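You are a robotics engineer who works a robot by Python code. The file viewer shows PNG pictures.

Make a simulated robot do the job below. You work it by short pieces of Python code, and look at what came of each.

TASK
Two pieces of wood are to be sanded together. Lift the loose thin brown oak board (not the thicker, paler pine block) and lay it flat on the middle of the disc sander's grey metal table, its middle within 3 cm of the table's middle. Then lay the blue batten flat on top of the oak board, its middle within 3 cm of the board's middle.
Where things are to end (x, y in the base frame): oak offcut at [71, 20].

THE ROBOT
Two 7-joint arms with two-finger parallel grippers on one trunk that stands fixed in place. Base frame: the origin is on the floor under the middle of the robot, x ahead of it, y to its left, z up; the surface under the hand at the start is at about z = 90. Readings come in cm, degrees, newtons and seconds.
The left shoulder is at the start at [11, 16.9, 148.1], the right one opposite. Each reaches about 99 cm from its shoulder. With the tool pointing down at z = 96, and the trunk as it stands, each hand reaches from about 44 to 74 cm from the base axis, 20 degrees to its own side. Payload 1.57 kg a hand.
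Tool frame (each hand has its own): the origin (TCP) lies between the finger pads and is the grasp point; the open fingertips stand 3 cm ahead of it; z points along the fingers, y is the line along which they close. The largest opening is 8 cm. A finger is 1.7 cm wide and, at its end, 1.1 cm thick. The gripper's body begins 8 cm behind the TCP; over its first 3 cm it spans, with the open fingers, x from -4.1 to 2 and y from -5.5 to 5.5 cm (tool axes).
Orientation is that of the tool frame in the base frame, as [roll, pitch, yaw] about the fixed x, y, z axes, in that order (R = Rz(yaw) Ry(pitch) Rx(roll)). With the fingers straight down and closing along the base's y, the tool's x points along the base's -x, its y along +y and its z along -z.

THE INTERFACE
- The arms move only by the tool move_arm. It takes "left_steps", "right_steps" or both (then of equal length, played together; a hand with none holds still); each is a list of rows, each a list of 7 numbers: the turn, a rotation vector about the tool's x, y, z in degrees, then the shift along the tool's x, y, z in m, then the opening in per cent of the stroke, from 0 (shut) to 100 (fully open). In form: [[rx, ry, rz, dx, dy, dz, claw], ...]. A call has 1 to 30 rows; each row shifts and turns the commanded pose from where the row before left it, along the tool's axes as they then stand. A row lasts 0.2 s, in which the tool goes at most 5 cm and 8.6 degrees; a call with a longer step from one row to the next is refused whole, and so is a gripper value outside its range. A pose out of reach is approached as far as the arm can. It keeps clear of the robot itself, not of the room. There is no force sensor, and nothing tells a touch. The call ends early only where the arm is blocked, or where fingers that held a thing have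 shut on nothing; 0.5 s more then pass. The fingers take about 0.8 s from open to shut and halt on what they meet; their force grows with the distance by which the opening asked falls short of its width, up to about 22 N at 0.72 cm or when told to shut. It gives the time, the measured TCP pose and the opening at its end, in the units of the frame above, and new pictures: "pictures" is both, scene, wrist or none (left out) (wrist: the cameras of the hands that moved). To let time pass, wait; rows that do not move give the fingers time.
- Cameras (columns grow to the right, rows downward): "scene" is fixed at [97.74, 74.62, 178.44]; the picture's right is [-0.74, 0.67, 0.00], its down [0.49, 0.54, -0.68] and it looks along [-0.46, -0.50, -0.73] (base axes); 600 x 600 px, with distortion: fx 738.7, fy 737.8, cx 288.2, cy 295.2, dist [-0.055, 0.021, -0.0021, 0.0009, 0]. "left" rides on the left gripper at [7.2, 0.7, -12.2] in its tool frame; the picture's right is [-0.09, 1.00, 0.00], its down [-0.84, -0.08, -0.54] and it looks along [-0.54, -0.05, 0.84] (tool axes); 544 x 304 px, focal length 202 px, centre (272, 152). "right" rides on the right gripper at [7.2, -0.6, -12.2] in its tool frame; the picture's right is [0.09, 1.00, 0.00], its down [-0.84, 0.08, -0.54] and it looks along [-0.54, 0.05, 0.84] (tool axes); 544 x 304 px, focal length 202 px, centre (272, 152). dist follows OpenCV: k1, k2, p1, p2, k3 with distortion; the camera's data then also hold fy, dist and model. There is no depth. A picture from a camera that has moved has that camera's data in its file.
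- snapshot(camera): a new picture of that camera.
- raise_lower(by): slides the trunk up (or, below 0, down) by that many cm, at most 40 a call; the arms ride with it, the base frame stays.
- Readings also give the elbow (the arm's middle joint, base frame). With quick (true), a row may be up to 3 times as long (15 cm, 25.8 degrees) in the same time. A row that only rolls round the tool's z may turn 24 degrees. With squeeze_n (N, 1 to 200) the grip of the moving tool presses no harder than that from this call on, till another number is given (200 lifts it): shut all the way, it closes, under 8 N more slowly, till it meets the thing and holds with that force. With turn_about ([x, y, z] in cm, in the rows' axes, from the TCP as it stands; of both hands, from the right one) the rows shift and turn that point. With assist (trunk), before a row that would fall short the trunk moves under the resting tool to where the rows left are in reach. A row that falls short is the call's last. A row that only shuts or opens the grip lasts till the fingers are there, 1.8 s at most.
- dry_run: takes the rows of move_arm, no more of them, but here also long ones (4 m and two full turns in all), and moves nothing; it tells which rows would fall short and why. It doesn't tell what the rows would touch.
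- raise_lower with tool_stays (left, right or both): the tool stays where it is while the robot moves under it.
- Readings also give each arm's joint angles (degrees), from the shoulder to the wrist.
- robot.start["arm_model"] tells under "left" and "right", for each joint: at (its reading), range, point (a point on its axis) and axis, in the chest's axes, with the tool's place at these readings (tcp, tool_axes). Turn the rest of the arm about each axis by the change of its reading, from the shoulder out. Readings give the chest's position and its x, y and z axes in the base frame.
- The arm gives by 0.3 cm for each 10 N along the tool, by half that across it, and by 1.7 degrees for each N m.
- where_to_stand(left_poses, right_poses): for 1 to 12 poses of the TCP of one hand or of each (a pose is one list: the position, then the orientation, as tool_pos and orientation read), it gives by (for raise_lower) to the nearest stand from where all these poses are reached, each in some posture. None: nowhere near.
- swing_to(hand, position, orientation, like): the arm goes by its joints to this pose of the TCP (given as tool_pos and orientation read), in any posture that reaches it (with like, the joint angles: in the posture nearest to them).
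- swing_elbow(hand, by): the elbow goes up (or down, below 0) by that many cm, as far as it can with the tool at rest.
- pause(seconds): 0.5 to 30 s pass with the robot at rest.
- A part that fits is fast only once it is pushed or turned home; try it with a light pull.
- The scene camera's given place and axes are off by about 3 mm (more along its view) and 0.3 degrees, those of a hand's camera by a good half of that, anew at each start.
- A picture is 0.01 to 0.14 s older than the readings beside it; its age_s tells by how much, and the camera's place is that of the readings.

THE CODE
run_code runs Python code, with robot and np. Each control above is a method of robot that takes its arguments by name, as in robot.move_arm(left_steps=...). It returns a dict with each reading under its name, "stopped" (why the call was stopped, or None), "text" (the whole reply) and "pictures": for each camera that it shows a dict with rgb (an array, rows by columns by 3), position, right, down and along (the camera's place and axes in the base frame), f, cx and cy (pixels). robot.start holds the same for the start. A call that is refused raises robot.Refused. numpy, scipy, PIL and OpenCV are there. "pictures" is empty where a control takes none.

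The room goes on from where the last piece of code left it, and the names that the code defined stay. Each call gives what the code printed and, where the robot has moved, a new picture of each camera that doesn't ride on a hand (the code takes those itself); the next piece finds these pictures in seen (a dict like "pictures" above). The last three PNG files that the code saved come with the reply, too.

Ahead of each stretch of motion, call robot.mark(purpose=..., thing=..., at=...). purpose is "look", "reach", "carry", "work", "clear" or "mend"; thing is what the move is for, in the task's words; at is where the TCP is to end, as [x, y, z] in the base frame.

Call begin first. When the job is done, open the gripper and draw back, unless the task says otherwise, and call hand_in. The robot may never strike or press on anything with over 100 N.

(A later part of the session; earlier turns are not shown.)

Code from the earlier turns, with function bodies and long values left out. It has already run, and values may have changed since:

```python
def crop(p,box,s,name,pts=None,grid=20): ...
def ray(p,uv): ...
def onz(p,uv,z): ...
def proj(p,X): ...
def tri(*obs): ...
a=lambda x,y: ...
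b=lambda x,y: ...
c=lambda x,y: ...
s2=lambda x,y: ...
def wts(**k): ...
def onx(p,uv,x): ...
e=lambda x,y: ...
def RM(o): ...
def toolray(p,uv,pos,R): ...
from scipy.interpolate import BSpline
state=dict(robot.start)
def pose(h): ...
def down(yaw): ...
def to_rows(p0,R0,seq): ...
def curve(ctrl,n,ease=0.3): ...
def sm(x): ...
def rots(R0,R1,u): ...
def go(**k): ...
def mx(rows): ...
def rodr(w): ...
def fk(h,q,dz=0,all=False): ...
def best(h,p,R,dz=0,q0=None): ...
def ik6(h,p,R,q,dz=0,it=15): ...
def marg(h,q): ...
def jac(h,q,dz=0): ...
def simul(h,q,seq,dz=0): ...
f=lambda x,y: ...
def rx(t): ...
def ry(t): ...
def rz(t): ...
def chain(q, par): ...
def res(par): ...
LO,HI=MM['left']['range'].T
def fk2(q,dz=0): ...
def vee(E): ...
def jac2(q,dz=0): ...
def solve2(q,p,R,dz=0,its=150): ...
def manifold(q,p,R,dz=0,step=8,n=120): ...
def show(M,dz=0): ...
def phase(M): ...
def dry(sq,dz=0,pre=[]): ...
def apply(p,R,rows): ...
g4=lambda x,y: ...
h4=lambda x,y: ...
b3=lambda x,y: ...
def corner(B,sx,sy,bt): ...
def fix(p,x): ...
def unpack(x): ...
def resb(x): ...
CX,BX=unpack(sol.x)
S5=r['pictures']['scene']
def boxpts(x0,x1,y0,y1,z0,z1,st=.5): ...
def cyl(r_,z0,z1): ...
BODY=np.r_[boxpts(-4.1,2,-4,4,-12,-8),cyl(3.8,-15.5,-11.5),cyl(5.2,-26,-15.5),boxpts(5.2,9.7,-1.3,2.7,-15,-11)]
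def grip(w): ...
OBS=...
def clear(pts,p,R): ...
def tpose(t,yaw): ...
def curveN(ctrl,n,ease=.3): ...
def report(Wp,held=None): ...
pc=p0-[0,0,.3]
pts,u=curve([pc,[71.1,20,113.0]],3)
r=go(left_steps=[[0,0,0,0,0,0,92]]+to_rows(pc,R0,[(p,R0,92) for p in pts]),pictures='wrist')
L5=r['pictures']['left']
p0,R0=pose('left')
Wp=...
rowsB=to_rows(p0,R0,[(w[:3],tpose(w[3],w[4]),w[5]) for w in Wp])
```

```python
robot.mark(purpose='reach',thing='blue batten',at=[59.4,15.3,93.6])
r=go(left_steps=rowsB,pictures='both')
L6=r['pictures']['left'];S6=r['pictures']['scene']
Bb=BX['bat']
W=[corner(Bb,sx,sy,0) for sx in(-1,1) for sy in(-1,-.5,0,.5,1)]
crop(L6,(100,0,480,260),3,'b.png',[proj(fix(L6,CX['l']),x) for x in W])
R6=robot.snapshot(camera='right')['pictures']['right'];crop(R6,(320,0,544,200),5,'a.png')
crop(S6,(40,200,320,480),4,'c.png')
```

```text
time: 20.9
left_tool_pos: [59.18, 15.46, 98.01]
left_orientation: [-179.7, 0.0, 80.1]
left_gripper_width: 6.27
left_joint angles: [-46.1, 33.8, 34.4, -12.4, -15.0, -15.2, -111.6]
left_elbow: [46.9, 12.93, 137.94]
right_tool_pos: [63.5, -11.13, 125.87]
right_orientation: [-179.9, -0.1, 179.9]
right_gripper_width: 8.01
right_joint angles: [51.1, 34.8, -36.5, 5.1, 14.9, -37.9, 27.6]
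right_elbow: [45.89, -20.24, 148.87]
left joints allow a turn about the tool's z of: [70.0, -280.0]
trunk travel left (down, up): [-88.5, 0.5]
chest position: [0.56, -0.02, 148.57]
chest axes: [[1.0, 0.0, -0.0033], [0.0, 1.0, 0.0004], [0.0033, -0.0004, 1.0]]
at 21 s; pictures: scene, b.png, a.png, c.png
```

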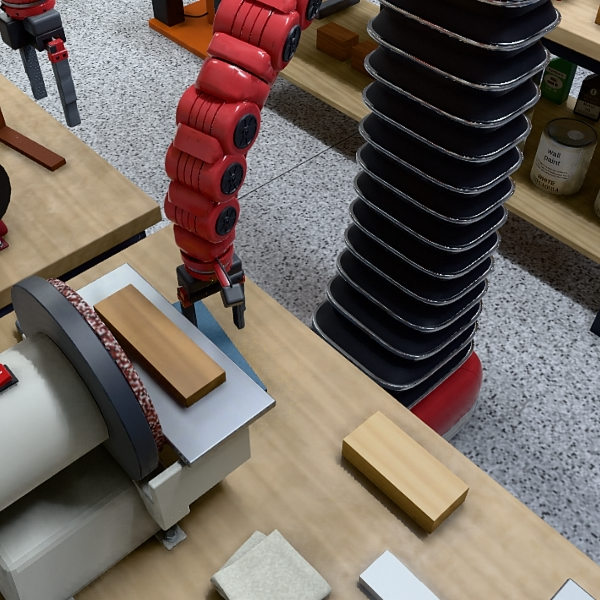

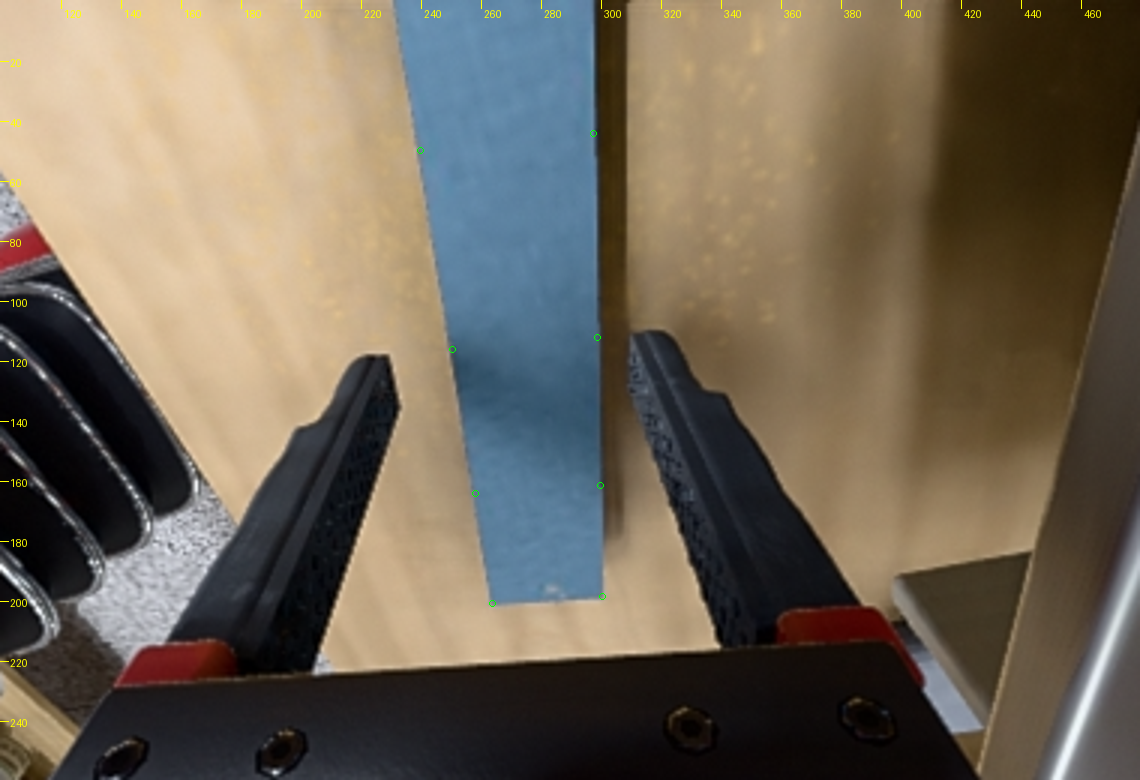

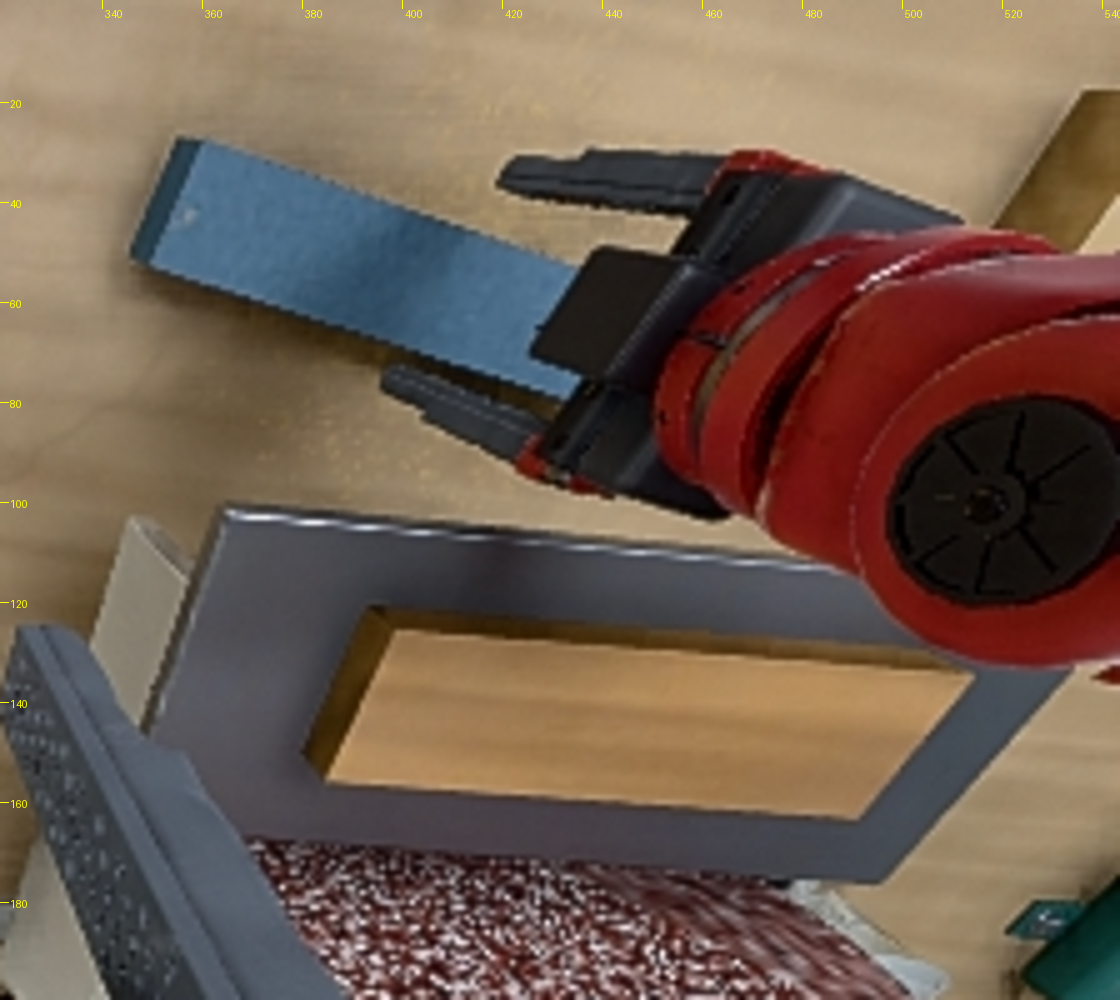

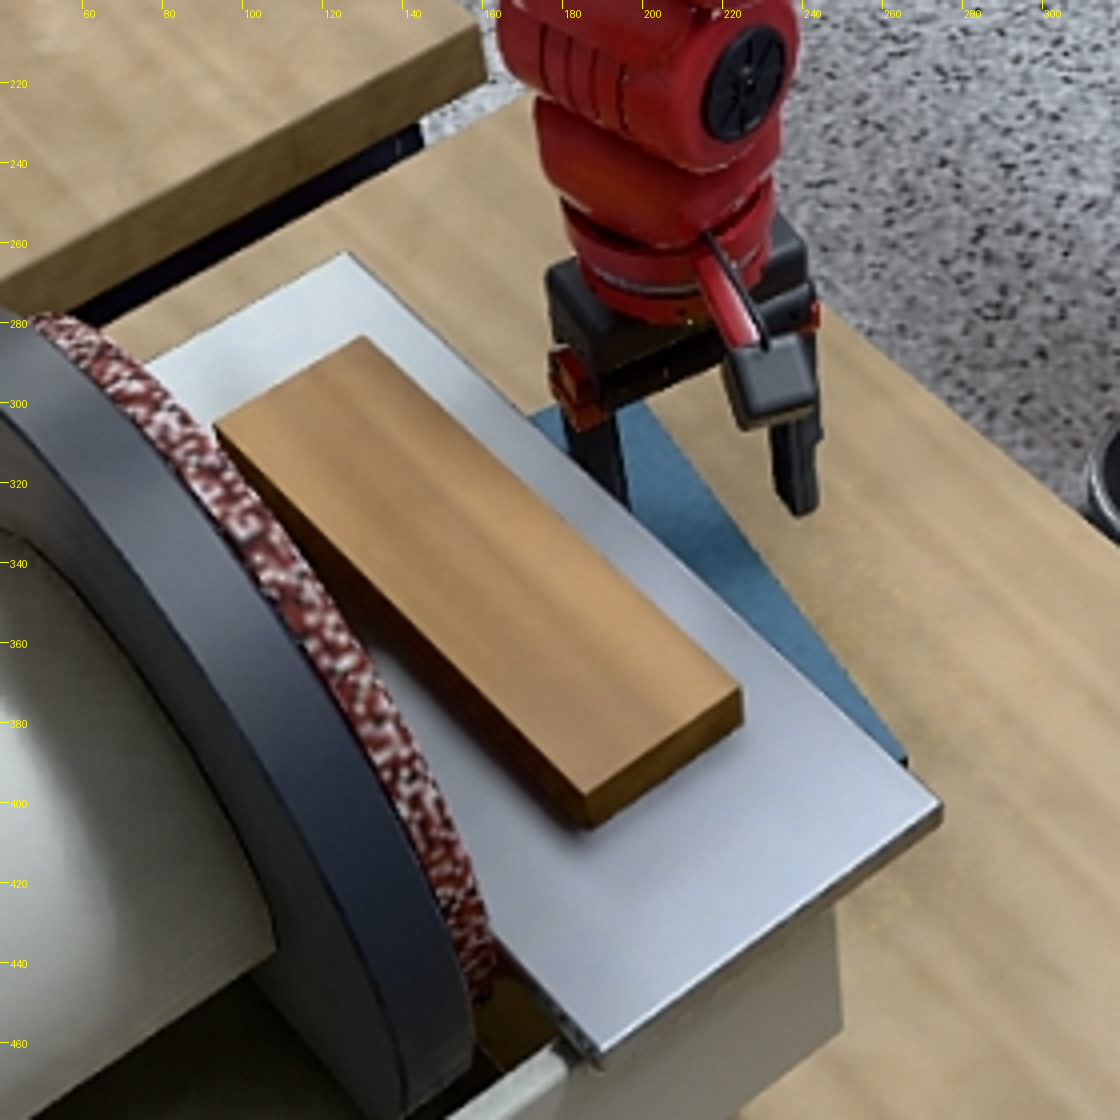

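```python
p0,R0=pose('left')
tg=np.array([59.5,15.35,93.7])
print(clear(grip(6.27),tg,down(80.2)))
pts,u=curve([p0,[59.45,15.35,96.5],tg],4)
r=go(left_steps=to_rows(p0,R0,[(p,R,78) for p,R in zip(pts,rots(R0,down(80.2),u))]))
pp=np.array(r['left_tool_pos'])
if r['stopped'] is None and np.abs(pp-tg).max()<.4:
    r=go(left_steps=[[0,0,0,0,0,0,0]],pictures='wrist')
    L7=r['pictures']['left'];crop(L7,(0,0,544,304),2,'b.png')
    grasp_bat=pose('left');p0,R0=grasp_bat
    oakS=np.array([onz(fix(S6,CX['s']),h4(*q),107.87) for q in [(364,335),(213,423),(586,795),(740,686)]])
    g6=lambda x,y:(320+x/5-.5,y/5-.5)
    oakR=np.array([onz(fix(R6,CX['r']),g6(*q),107.87) for q in [(395,628),(326,781),(858,820),(975,677)]])
    print(oakS.round(2),oakS.mean(0),oakR.round(2),oakR.mean(0))
    held=boxpts(-11.1,11.1,-2.25,2.25,.9,3.8)
    Wp=curveN([[*p0,0,80.2,0],[59.2,15.4,98,0,80.5,0],[58.4,16,104,9,85,0],[58.6,17.2,112.5,14,89,0],[65,18.8,115.5,6,90,0],[71.3,19.9,115.2,0,90.3,0],[71.3,19.95,113.2,0,90.3,0]],19)
    report(Wp,held)
    rowsC=to_rows(p0,R0,[(w[:3],tpose(w[3],w[4]),0) for w in Wp]);print(mx(rowsC))
    print(robot.dry_run(left_steps=rowsC)['text'])
```

```text
{'table': 1.5, 'oak': 3.7, 'disc': 13.4, 'under': 3.1}
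time: 22.2
left_tool_pos: [59.59, 15.22, 93.63]
left_orientation: [179.9, -0.2, 80.2]
left_gripper_width: 6.27
left_joint angles: [-42.2, 30.2, 28.8, -11.6, -0.7, -14.5, -114.8]
left_elbow: [47.37, 12.28, 133.96]
right_tool_pos: [63.51, -11.11, 125.87]
right_orientation: [-179.9, -0.1, 179.9]
right_gripper_width: 8.01
right_joint angles: [51.1, 34.8, -36.5, 5.1, 14.9, -38.0, 27.6]
right_elbow: [45.91, -20.14, 148.94]
left joints allow a turn about the tool's z of: [70.0, -290.0]
trunk travel left (down, up): [-88.5, 0.5]
chest position: [0.6, -0.09, 148.59]
chest axes: [[1.0, 0.0001, -0.0033], [-0.0001, 1.0, 0.0003], [0.0033, -0.0003, 1.0]]
time: 23.4
left_tool_pos: [59.59, 14.97, 93.73]
left_orientation: [179.9, -0.2, 80.1]
left_gripper_width: 4.45
left_joint angles: [-42.2, 30.1, 28.7, -11.6, -0.7, -14.6, -114.6]
left_elbow: [47.3, 12.18, 134.18]
right_tool_pos: [63.51, -11.12, 125.87]
right_orientation: [-179.9, -0.1, 179.9]
right_gripper_width: 8.01
right_joint angles: [51.1, 34.8, -36.5, 5.1, 14.9, -38.0, 27.6]
right_elbow: [45.99, -19.93, 148.91]
left joints allow a turn about the tool's z of: [70.0, -290.0]
trunk travel left (down, up): [-88.5, 0.5]
chest position: [0.62, -0.09, 148.59]
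chest axes: [[1.0, 0.0, -0.0034], [0.0, 1.0, 0.0003], [0.0034, -0.0003, 1.0]]
[[ 68.43   9.85 107.87]
 [ 74.36   9.91 107.87]
 [ 73.99  29.89 107.87]
 [ 68.14  29.76 107.87]] [ 71.22910067  19.85235278 107.87      ] [[ 68.51   9.97 107.87]
 [ 74.55  10.1  107.87]
 [ 74.34  30.27 107.87]
 [ 68.39  30.16 107.87]] [ 71.44905254  20.12577032 107.87      ]
[59.6 15.  94.   0.  80.2  0. ] [-40.  10.  28.  13.  45. -32. -91.] 7.1 [1.5, 3.8, 13.3, 3.6] [11.8, 13.9, 14.6, 3.8]
[59.5 15.1 94.9  0.1 80.3  0. ] [-41.  10.  29.  13.  47. -32. -90.] 6.7 [1.6, 4.2, 13.4, 3.7] [10.9, 13.1, 14.6, 3.9]
[59.3 15.2 96.3  0.4 80.6  0. ] [-40.  10.  29.  14.  49. -33. -88.] 5.7 [1.7, 4.6, 13.4, 3.8] [9.6, 11.9, 14.7, 4.1]
[59.2 15.4 98.1  1.4 81.1  0. ] [-40.  10.  31.  14.  51. -35. -87.] 4.4 [1.7, 4.6, 13.2, 4.0] [8.0, 10.5, 15.0, 4.4]
[ 58.9  15.6 100.2   3.4  82.2   0. ] [-42.  11.  32.  14.  52. -36. -87.] 3.0 [2.1, 4.7, 12.7, 4.4] [6.4, 9.2, 15.5, 4.9]
[ 58.7  15.8 102.3   6.3  83.7   0. ] [ -46.   35.   34.  -11.  -18.  -20. -107.] 1.8 [2.6, 4.9, 12.0, 4.9] [5.0, 8.1, 16.1, 5.5]
[ 58.5  16.1 104.5   8.7  85.1   0. ] [ -46.   35.   35.  -10.  -20.  -22. -106.] 1.5 [2.9, 5.3, 11.5, 5.2] [4.2, 7.4, 16.6, 6.0]
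[ 58.5  16.4 106.7  10.5  86.2   0. ] [ -47.   36.   35.   -9.  -21.  -24. -106.] 1.1 [3.3, 5.8, 11.3, 5.6] [4.1, 7.1, 16.9, 6.3]
[ 58.5  16.7 108.9  11.9  87.3   0. ] [ -48.   36.   35.   -8.  -22.  -26. -105.] 0.6 [3.6, 6.1, 11.3, 6.0] [4.5, 7.2, 17.0, 6.8]
[ 59.   17.1 111.   12.5  88.3   0. ] [ -49.   36.   35.   -5.  -20.  -29. -107.] 1.0 [3.7, 6.1, 11.1, 6.1] [4.7, 7.1, 16.8, 7.0]
[ 60.1  17.5 112.8  11.8  89.1   0. ] [ -49.   34.   34.   -3.  -15.  -31. -108.] 1.9 [3.8, 5.4, 10.9, 6.1] [4.3, 6.5, 15.8, 6.8]
[ 61.9  18.  114.    9.9  89.5   0. ] [ -47.   33.   33.   -1.  -11.  -33. -108.] 3.4 [4.3, 4.1, 10.6, 6.1] [4.1, 5.0, 14.0, 6.3]
[ 63.9  18.5 114.8   7.5  89.8   0. ] [ -44.   31.   31.    1.   -5.  -34. -108.] 4.8 [5.2, 3.4, 9.1, 6.4] [4.5, 3.6, 12.0, 6.0]
[ 66.   19.  115.3   5.1  90.    0. ] [ -39.   31.   28.    1.   -4.  -34. -107.] 5.4 [5.8, 3.8, 7.4, 7.0] [5.1, 3.1, 9.9, 6.3]
[ 68.1  19.3 115.4   3.1  90.1   0. ] [ -33.   31.   24.    1.   -4.  -33. -105.] 5.6 [6.0, 4.0, 5.7, 7.2] [5.2, 3.2, 7.8, 6.4]
[ 69.8  19.6 115.1   1.4  90.2   0. ] [ -27.   31.   20.    0.   -3.  -32. -103.] 5.7 [5.8, 3.8, 4.2, 7.0] [5.0, 3.0, 6.0, 6.2]
[ 71.   19.9 114.3   0.3  90.3   0. ] [ -22.   30.   17.    1.   -1.  -32. -102.] 6.6 [5.1, 3.1, 3.1, 6.3] [4.3, 2.3, 4.8, 5.5]
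[ 71.3  19.9 113.5   0.   90.3   0. ] [ -21.   30.   16.    1.   -0.  -31. -101.] 6.8 [4.3, 2.3, 2.8, 5.5] [3.5, 1.5, 4.5, 4.7]
[ 71.3  20.  113.2   0.   90.3   0. ] [ -20.   30.   16.    1.   -0.  -31. -101.] 6.8 [4.0, 2.0, 2.8, 5.2] [3.2, 1.2, 4.5, 4.4]
(19, np.float64(3.3), np.float64(2.2))
every row is in reach
at 23 s; pictures: scene, b.png
```

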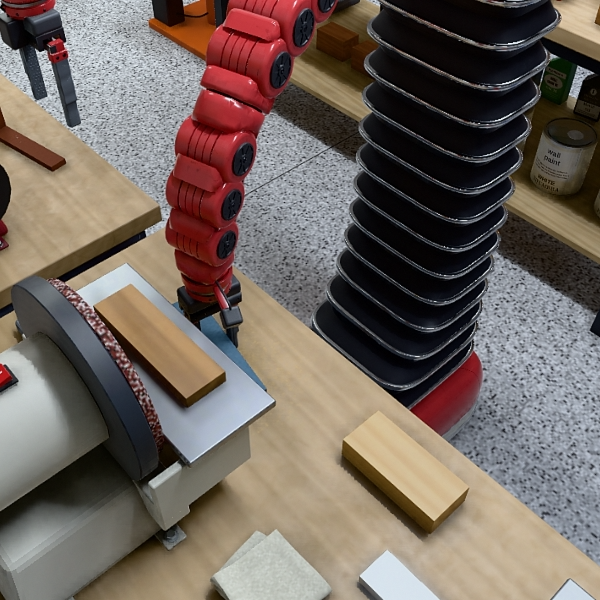

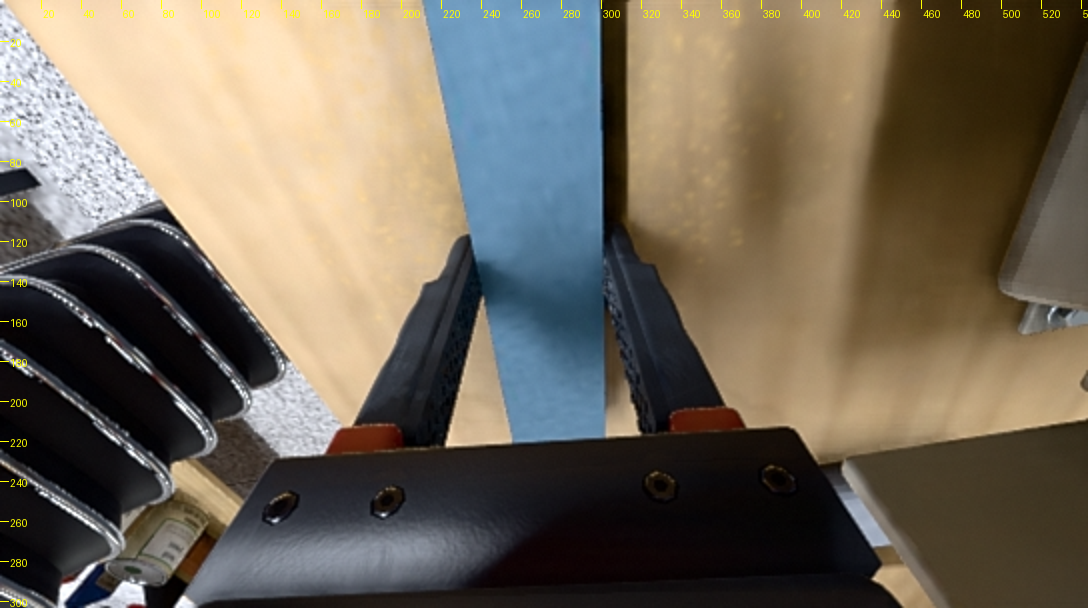

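```python
Wp=curveN([[*p0,0,80.2,0],[59.4,15.2,98,0,80.5,0],[59.0,15.8,104,9,86,0],[59.4,17.0,112.3,14,89.5,0],[65.5,18.6,115.0,6,90.3,0],[71.3,19.7,114.8,0,90.6,0],[71.3,19.7,113.0,0,90.6,0]],18)
print([min(clear(np.r_[grip(4.5),held],w[:3],tpose(w[3],w[4])).values()) for w in Wp])
rowsC=to_rows(p0,R0,[(w[:3],tpose(w[3],w[4]),0) for w in Wp])
t_=robot.dry_run(left_steps=rowsC)['text'];print(t_)
if t_.startswith('every'):
    robot.mark(purpose='carry',thing='blue batten',at=[71.3,19.7,111.8])
    r=go(left_steps=rowsC,pictures='both')
    L8=r['pictures']['left'];S8=r['pictures']['scene'];R8=robot.snapshot(camera='right')['pictures']['right']
    p8,Q8=pose('left')
    W=[p8+Q8@grasp_bat[1].T@(corner(Bb,sx,sy,bt)-grasp_bat[0]) for bt in(0,1) for sx in(-1,1) for sy in(-1,1)];print(np.round(W,2))
    crop(L8,(0,0,544,304),2,'b.png');crop(R8,(330,40,544,220),6,'a.png',[proj(fix(R8,CX['r']),x) for x in W]);crop(S8,(40,200,320,480),4,'c.png',[proj(fix(S8,CX['s']),x) for x in W])
```

```text
[1.5, 1.5, 1.5, 1.5, 1.8, 2.2, 2.4, 2.7, 3.0, 2.9, 3.4, 3.0, 2.6, 2.8, 2.7, 2.1, 1.3, 1.0]
every row is in reach
time: 28.2
left_tool_pos: [71.34, 19.99, 112.91]
left_orientation: [-179.9, 0.3, 90.7]
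left_gripper_width: 4.45
left_joint angles: [-21.3, 31.2, 16.6, -0.7, -1.8, -30.1, -101.1]
left_elbow: [52.35, 15.93, 142.76]
right_tool_pos: [63.51, -11.1, 125.87]
right_orientation: [-179.9, -0.1, 179.9]
right_gripper_width: 8.01
right_joint angles: [51.3, 34.7, -36.6, 5.1, 14.8, -38.0, 27.6]
right_elbow: [45.99, -19.93, 148.91]
left joints allow a turn about the tool's z of: [80.0, -270.0]
trunk travel left (down, up): [-88.5, 0.5]
chest position: [0.5, -0.08, 148.6]
chest axes: [[1.0, 0.0, -0.0037], [0.0, 1.0, 0.0002], [0.0037, -0.0002, 1.0]]
[[ 69.15   9.27 112.03]
 [ 68.83  31.31 111.84]
 [ 73.61   9.33 112.01]
 [ 73.29  31.38 111.82]
 [ 69.14   9.24 109.21]
 [ 68.82  31.28 109.02]
 [ 73.6    9.31 109.2 ]
 [ 73.28  31.35 109.  ]]
at 28 s; pictures: scene, b.png, a.png, c.png
```

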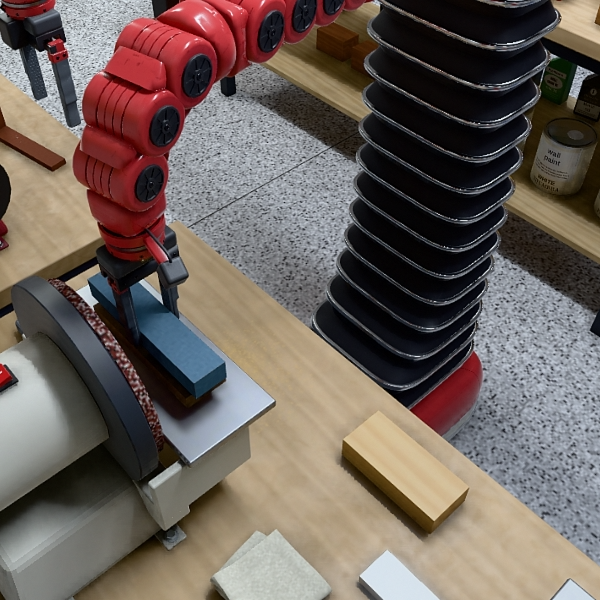

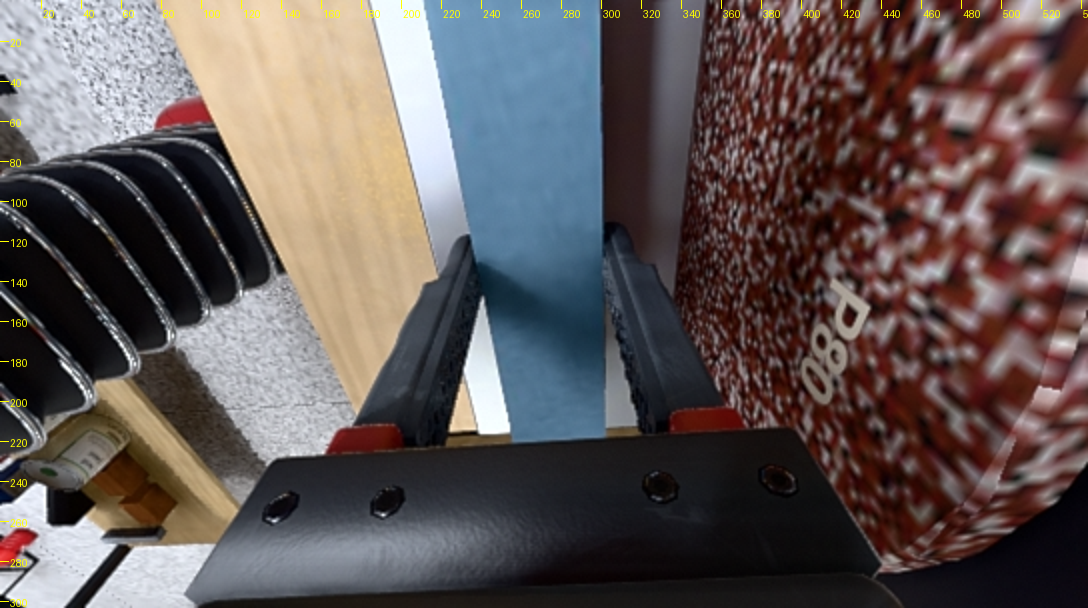

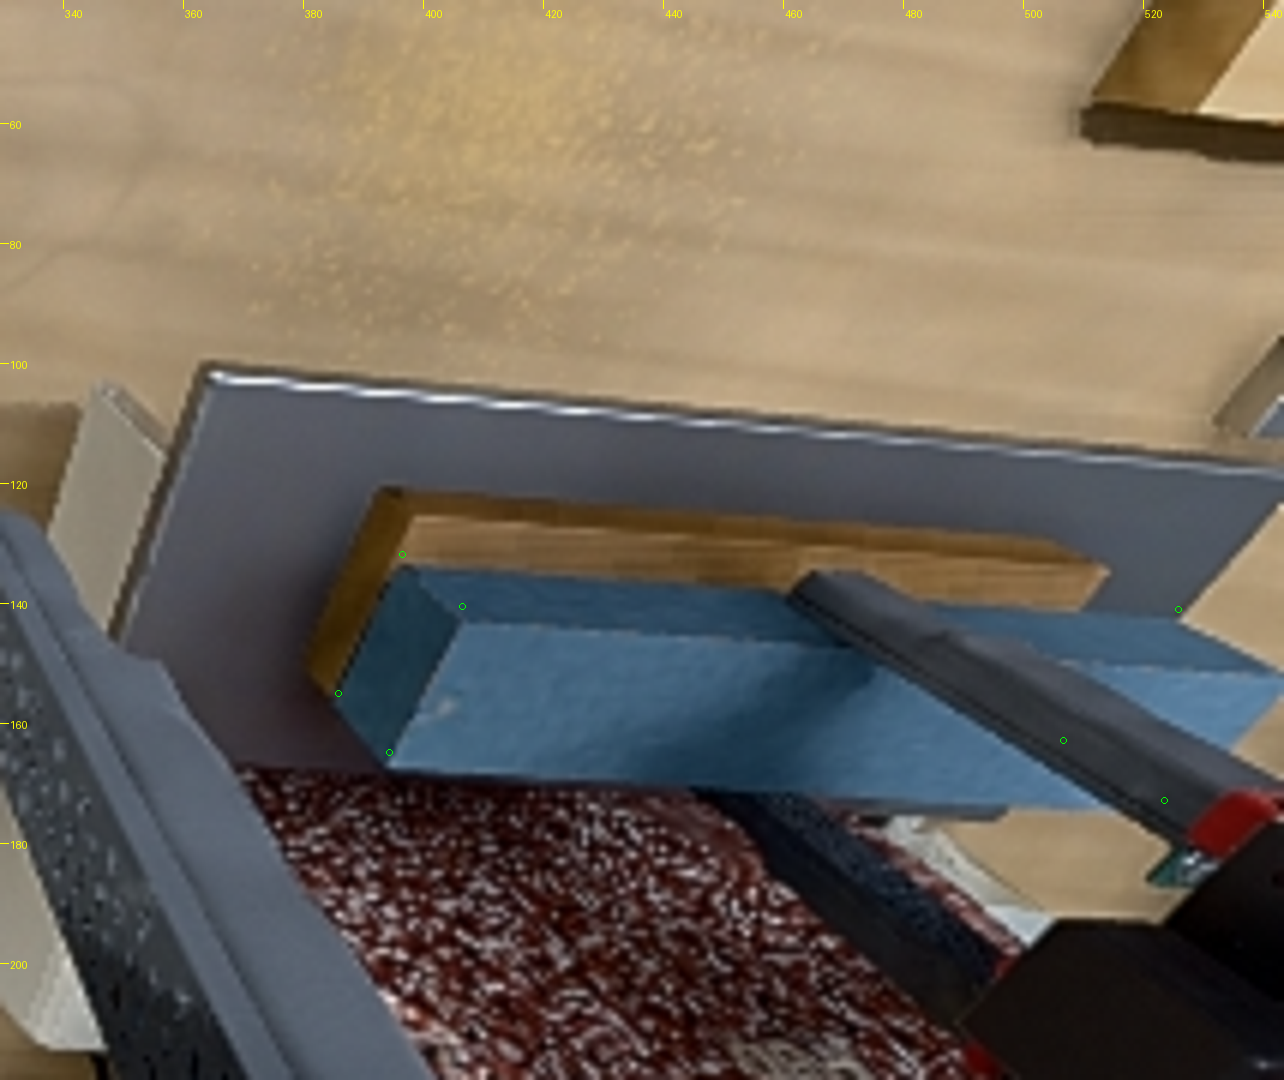

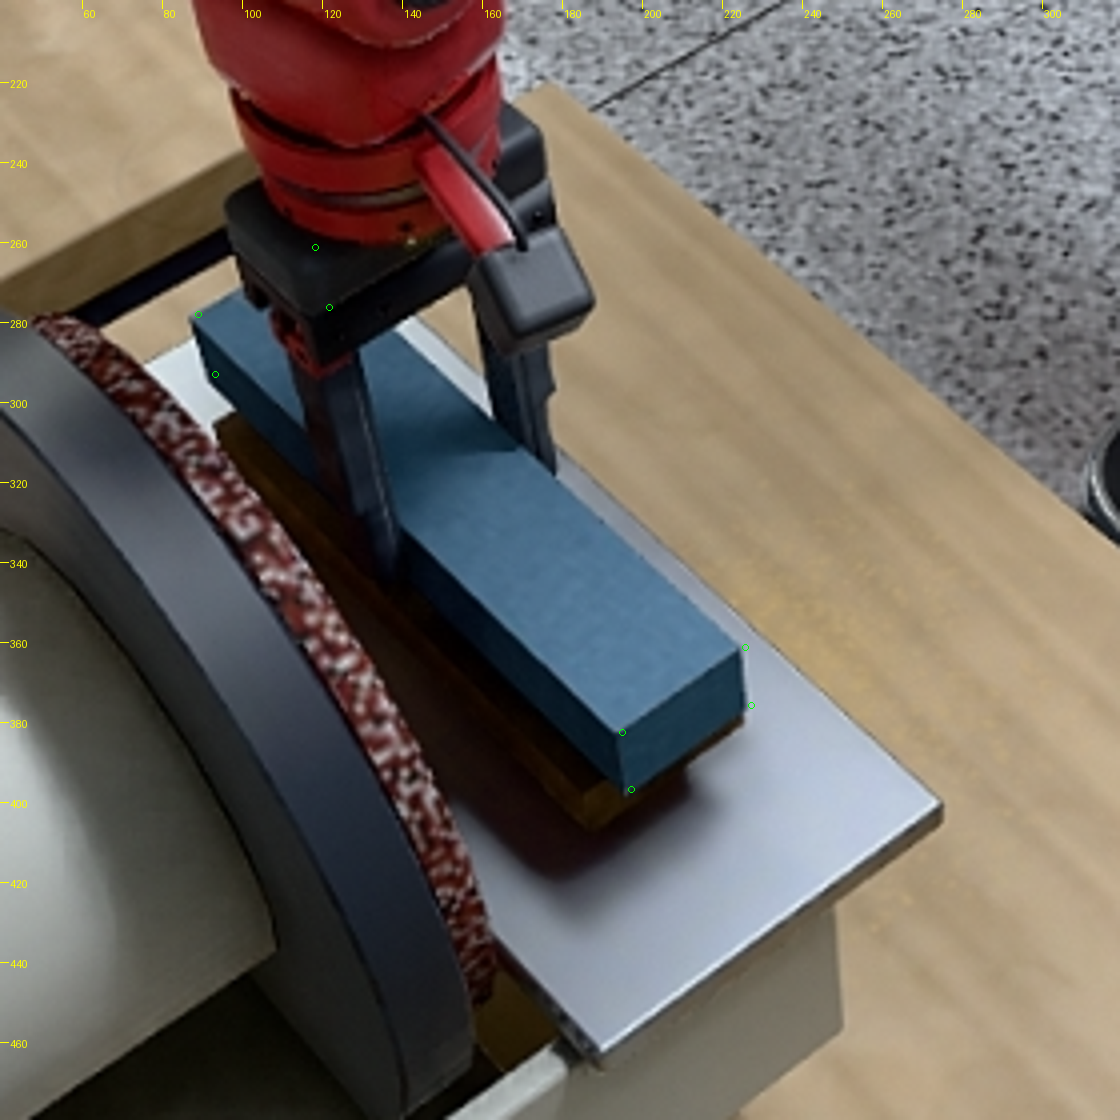

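```python
p0,R0=pose('left')
pc=p0+[-.05,-.25,-1.2];Rc=RM([179.9,-0.15,90.7])
pts,u=curve([p0,pc],3)
r=go(left_steps=to_rows(p0,R0,[(p,R,0) for p,R in zip(pts,rots(R0,Rc,u))]),pictures='scene')
S9=r['pictures']['scene'];crop(S9,(40,200,320,480),4,'c.png')
Wp=curveN([[*pc,0,90.7,80],[71.2,19.8,117,0,90.7,80],[69.5,22,120,0,92,85],[66.5,30,122,0,98,100]],8)
report(Wp)
rowsD=[[0,0,0,0,0,0,80]]+to_rows(pc,Rc,[(w[:3],tpose(w[3],w[4]),min(100,w[5])) for w in Wp]);print(mx(rowsD))
print(robot.dry_run(left_steps=rowsD)['text'])
```

```text
time: 29.1
left_tool_pos: [71.14, 19.74, 111.85]
left_orientation: [179.9, -0.1, 90.8]
left_gripper_width: 4.45
left_joint angles: [-22.5, 31.1, 17.2, -1.0, -1.9, -29.4, -101.0]
left_elbow: [51.95, 15.79, 142.0]
right_tool_pos: [63.51, -11.11, 125.87]
right_orientation: [-179.9, -0.1, 179.9]
right_gripper_width: 8.01
right_joint angles: [51.2, 34.7, -36.6, 5.1, 14.8, -38.0, 27.6]
right_elbow: [45.99, -19.93, 148.91]
left joints allow a turn about the tool's z of: [80.0, -270.0]
trunk travel left (down, up): [-88.5, 0.5]
chest position: [0.49, -0.09, 148.6]
chest axes: [[1.0, 0.0, -0.0037], [0.0, 1.0, 0.0002], [0.0037, -0.0002, 1.0]]
[ 71.3  19.8 112.6   0.   90.7  80. ] [ -20.   30.   16.    0.   -0.  -31. -101.] 6.7 [3.4, 1.4, 2.0, 4.6] 
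[ 71.1  19.9 114.9   0.   90.8  80.3] [ -22.   30.   17.    2.   -0.  -33. -101.] 6.3 [5.7, 3.7, 2.1, 6.9] 
[ 70.7  20.5 117.6   0.   91.1  81.5] [ -25.   32.   20.    1.   -4.  -33. -103.] 5.0 [8.4, 6.4, 2.8, 9.6] 
[ 69.6  22.2 119.4   0.   92.2  85.1] [ -29.   32.   23.    2.   -5.  -34. -106.] 4.7 [10.2, 8.2, 3.7, 11.4] 
[ 68.6  24.6 120.4   0.   94.   89.8] [ -30.   32.   25.    3.   -5.  -35. -108.] 4.2 [11.2, 9.2, 4.6, 12.4] 
[ 67.6  27.1 121.2   0.   95.8  94.5] [ -30.   33.   27.    2.   -8.  -35. -109.] 3.8 [12.0, 10.0, 5.3, 13.2] 
[ 66.8  29.2 121.8   0.   97.4  98.5] [ -29.   33.   28.    2.   -8.  -35. -111.] 3.8 [12.6, 10.6, 6.0, 13.8] 
[ 66.5  30.  122.    0.   98.  100. ] [ -29.   33.   28.    3.   -8.  -35. -111.] 3.8 [12.8, 10.8, 6.2, 14.0] 
(9, np.float64(1.8), np.float64(2.8))
every row is in reach
at 29 s; pictures: scene, c.png
```

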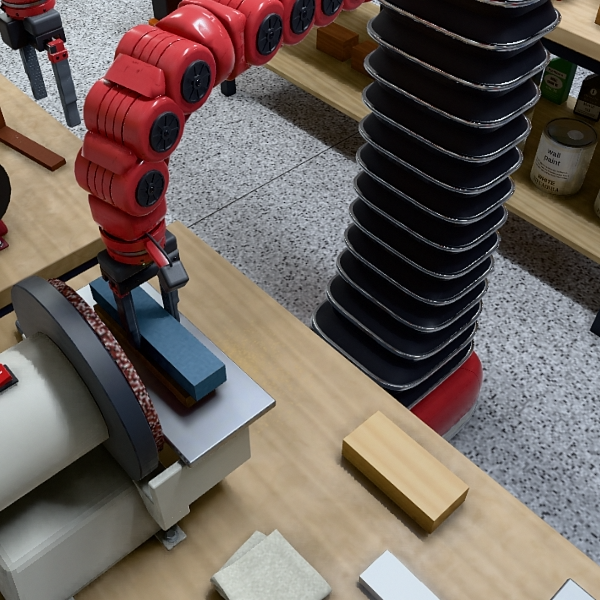

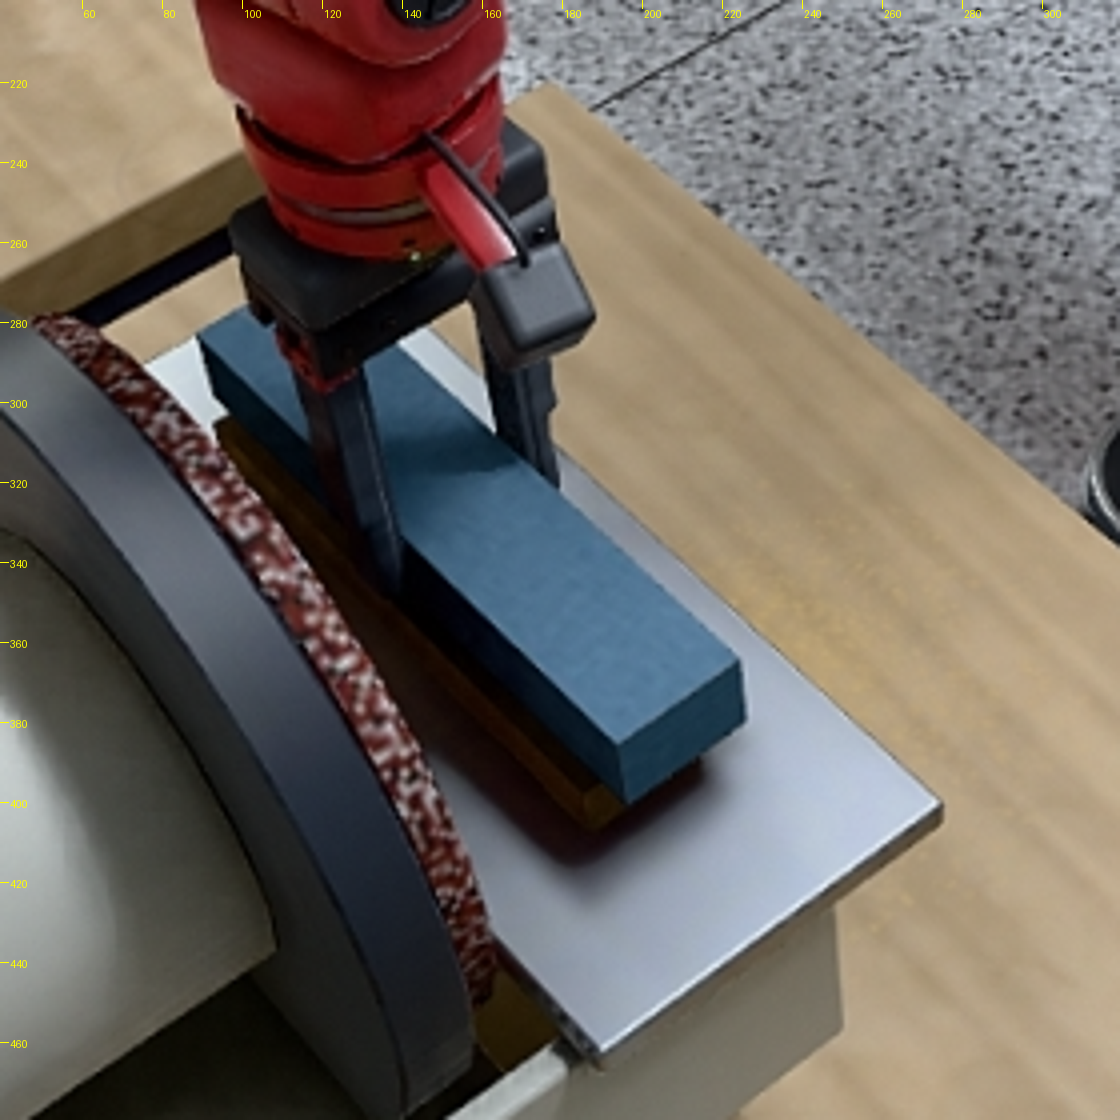

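```python
robot.mark(purpose='clear',thing='blue batten',at=[66.5,30,122])
r=go(left_steps=rowsD,pictures='both')
LA=r['pictures']['left'];SA=r['pictures']['scene'];RA=robot.snapshot(camera='right')['pictures']['right']
Bo=[71.3,20.0,107.87,.7,2.96,10,1.95];Bt=[71.3,20.0,110.7,.7,2.23,11.02,2.82]
W=[corner(B_,sx,sy,0) for B_ in(Bo,Bt) for sx in(-1,1) for sy in(-1,1)]
crop(LA,(0,0,544,304),2,'b.png');crop(RA,(330,40,544,220),6,'a.png',[proj(fix(RA,CX['r']),x) for x in W]);crop(SA,(40,200,320,480),4,'c.png',[proj(fix(SA,CX['s']),x) for x in W])
```

```text
time: 32.3
left_tool_pos: [66.34, 29.9, 122.05]
left_orientation: [179.8, -0.1, 98.0]
left_gripper_width: 7.85
left_joint angles: [-31.4, 33.1, 29.4, 3.1, -8.3, -35.5, -111.6]
left_elbow: [48.66, 20.27, 147.15]
right_tool_pos: [63.5, -11.09, 125.88]
right_orientation: [-179.8, -0.1, 179.9]
right_gripper_width: 8.01
right_joint angles: [51.1, 34.6, -36.5, 5.2, 14.5, -38.1, 27.6]
right_elbow: [45.89, -20.52, 148.64]
left joints allow a turn about the tool's z of: [60.0, -280.0]
trunk travel left (down, up): [-88.5, 0.5]
chest position: [0.45, -0.06, 148.6]
chest axes: [[1.0, 0.0, -0.0034], [0.0, 1.0, 0.0], [0.0034, 0.0, 1.0]]
at 32 s; pictures: scene, b.png, a.png, c.png
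```

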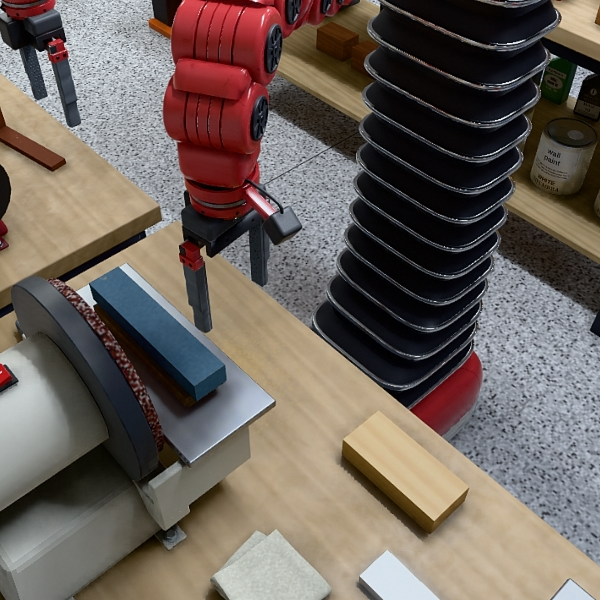

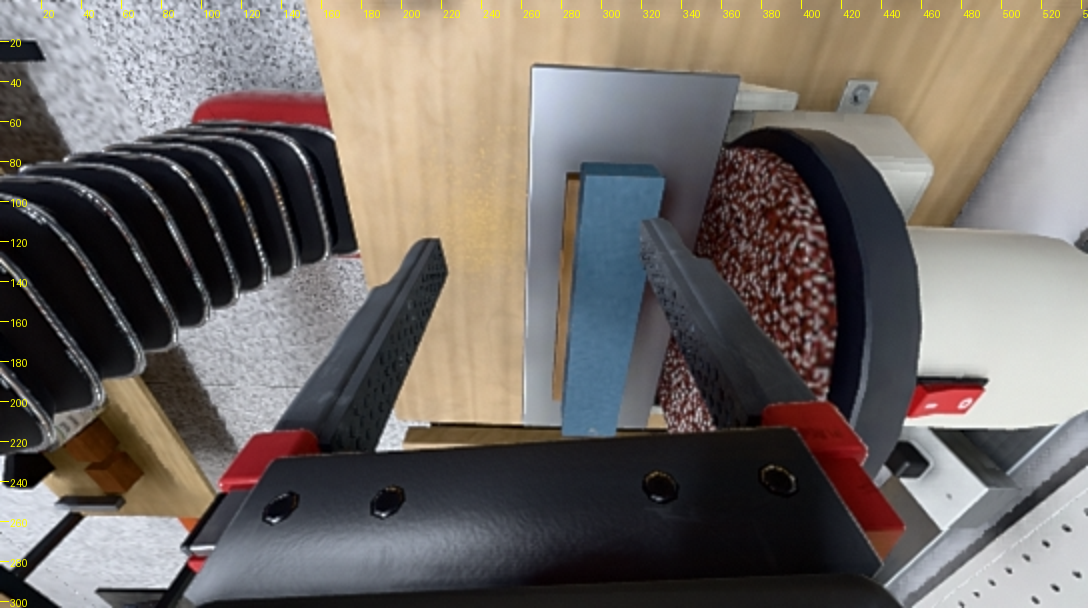

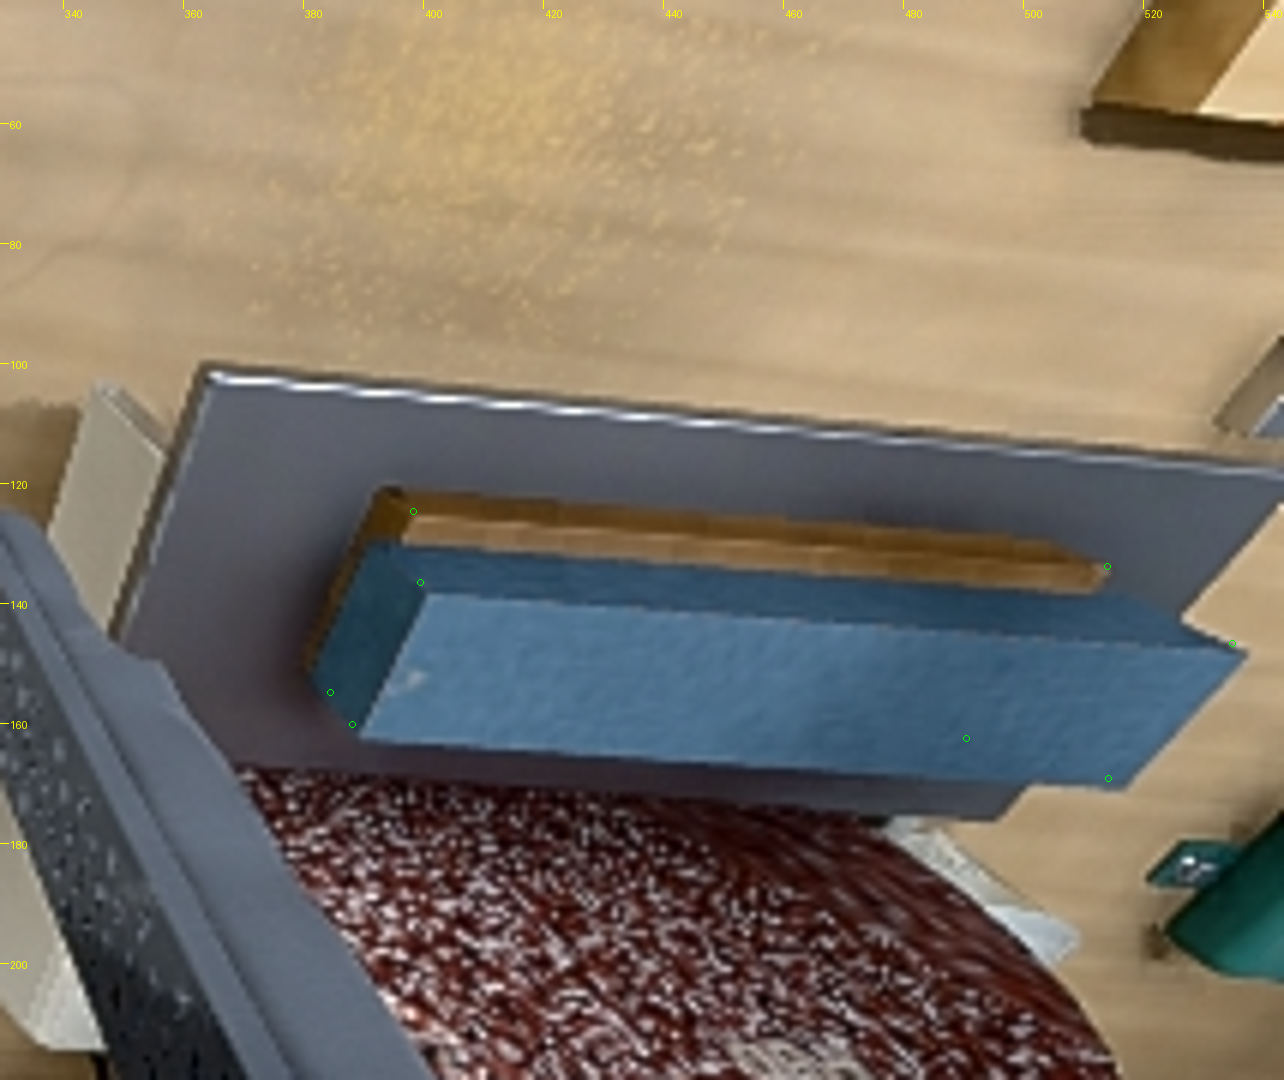

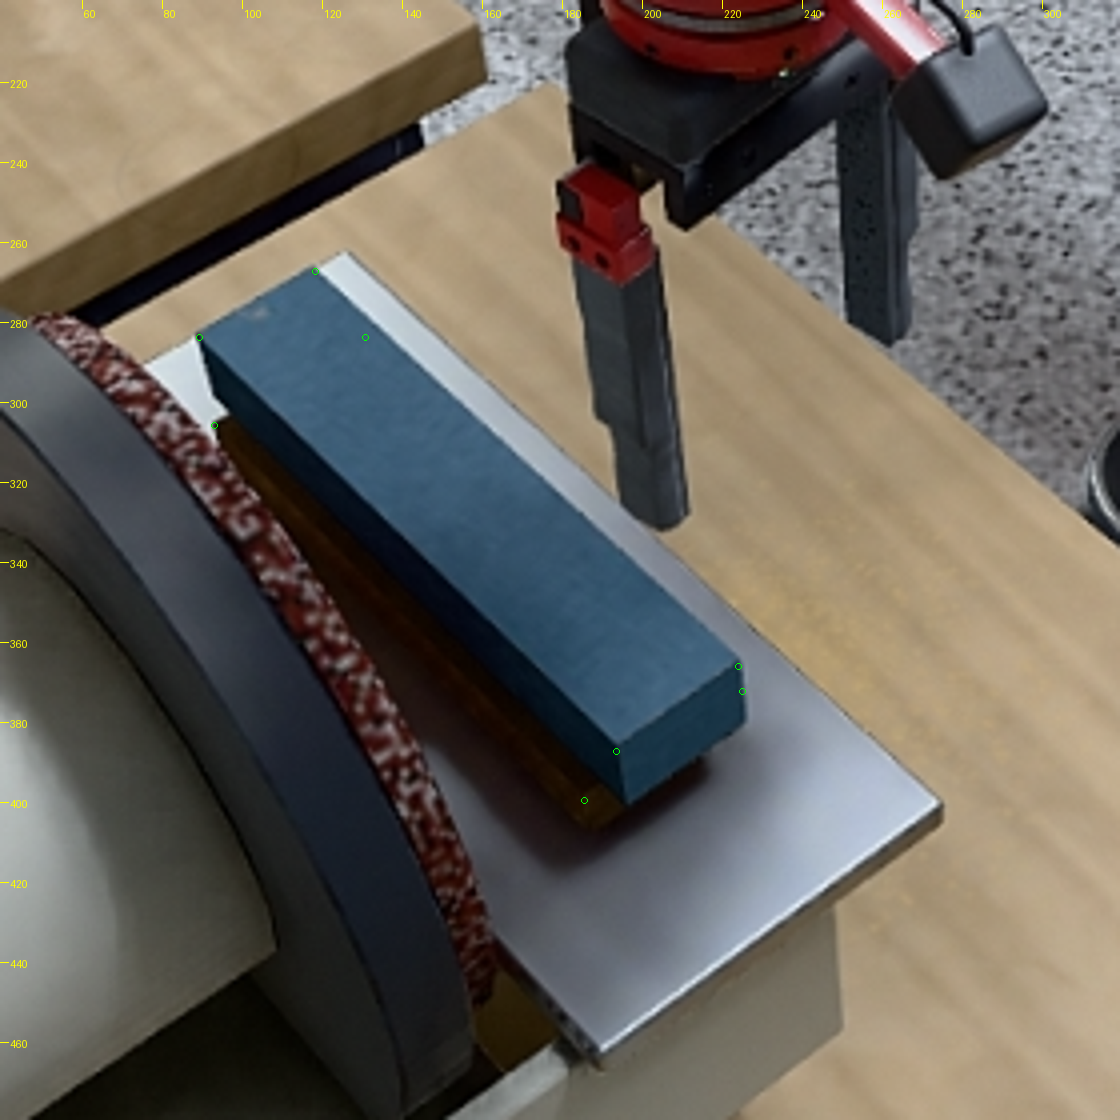

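Request:
hand_in()

```text
Handed in.
```

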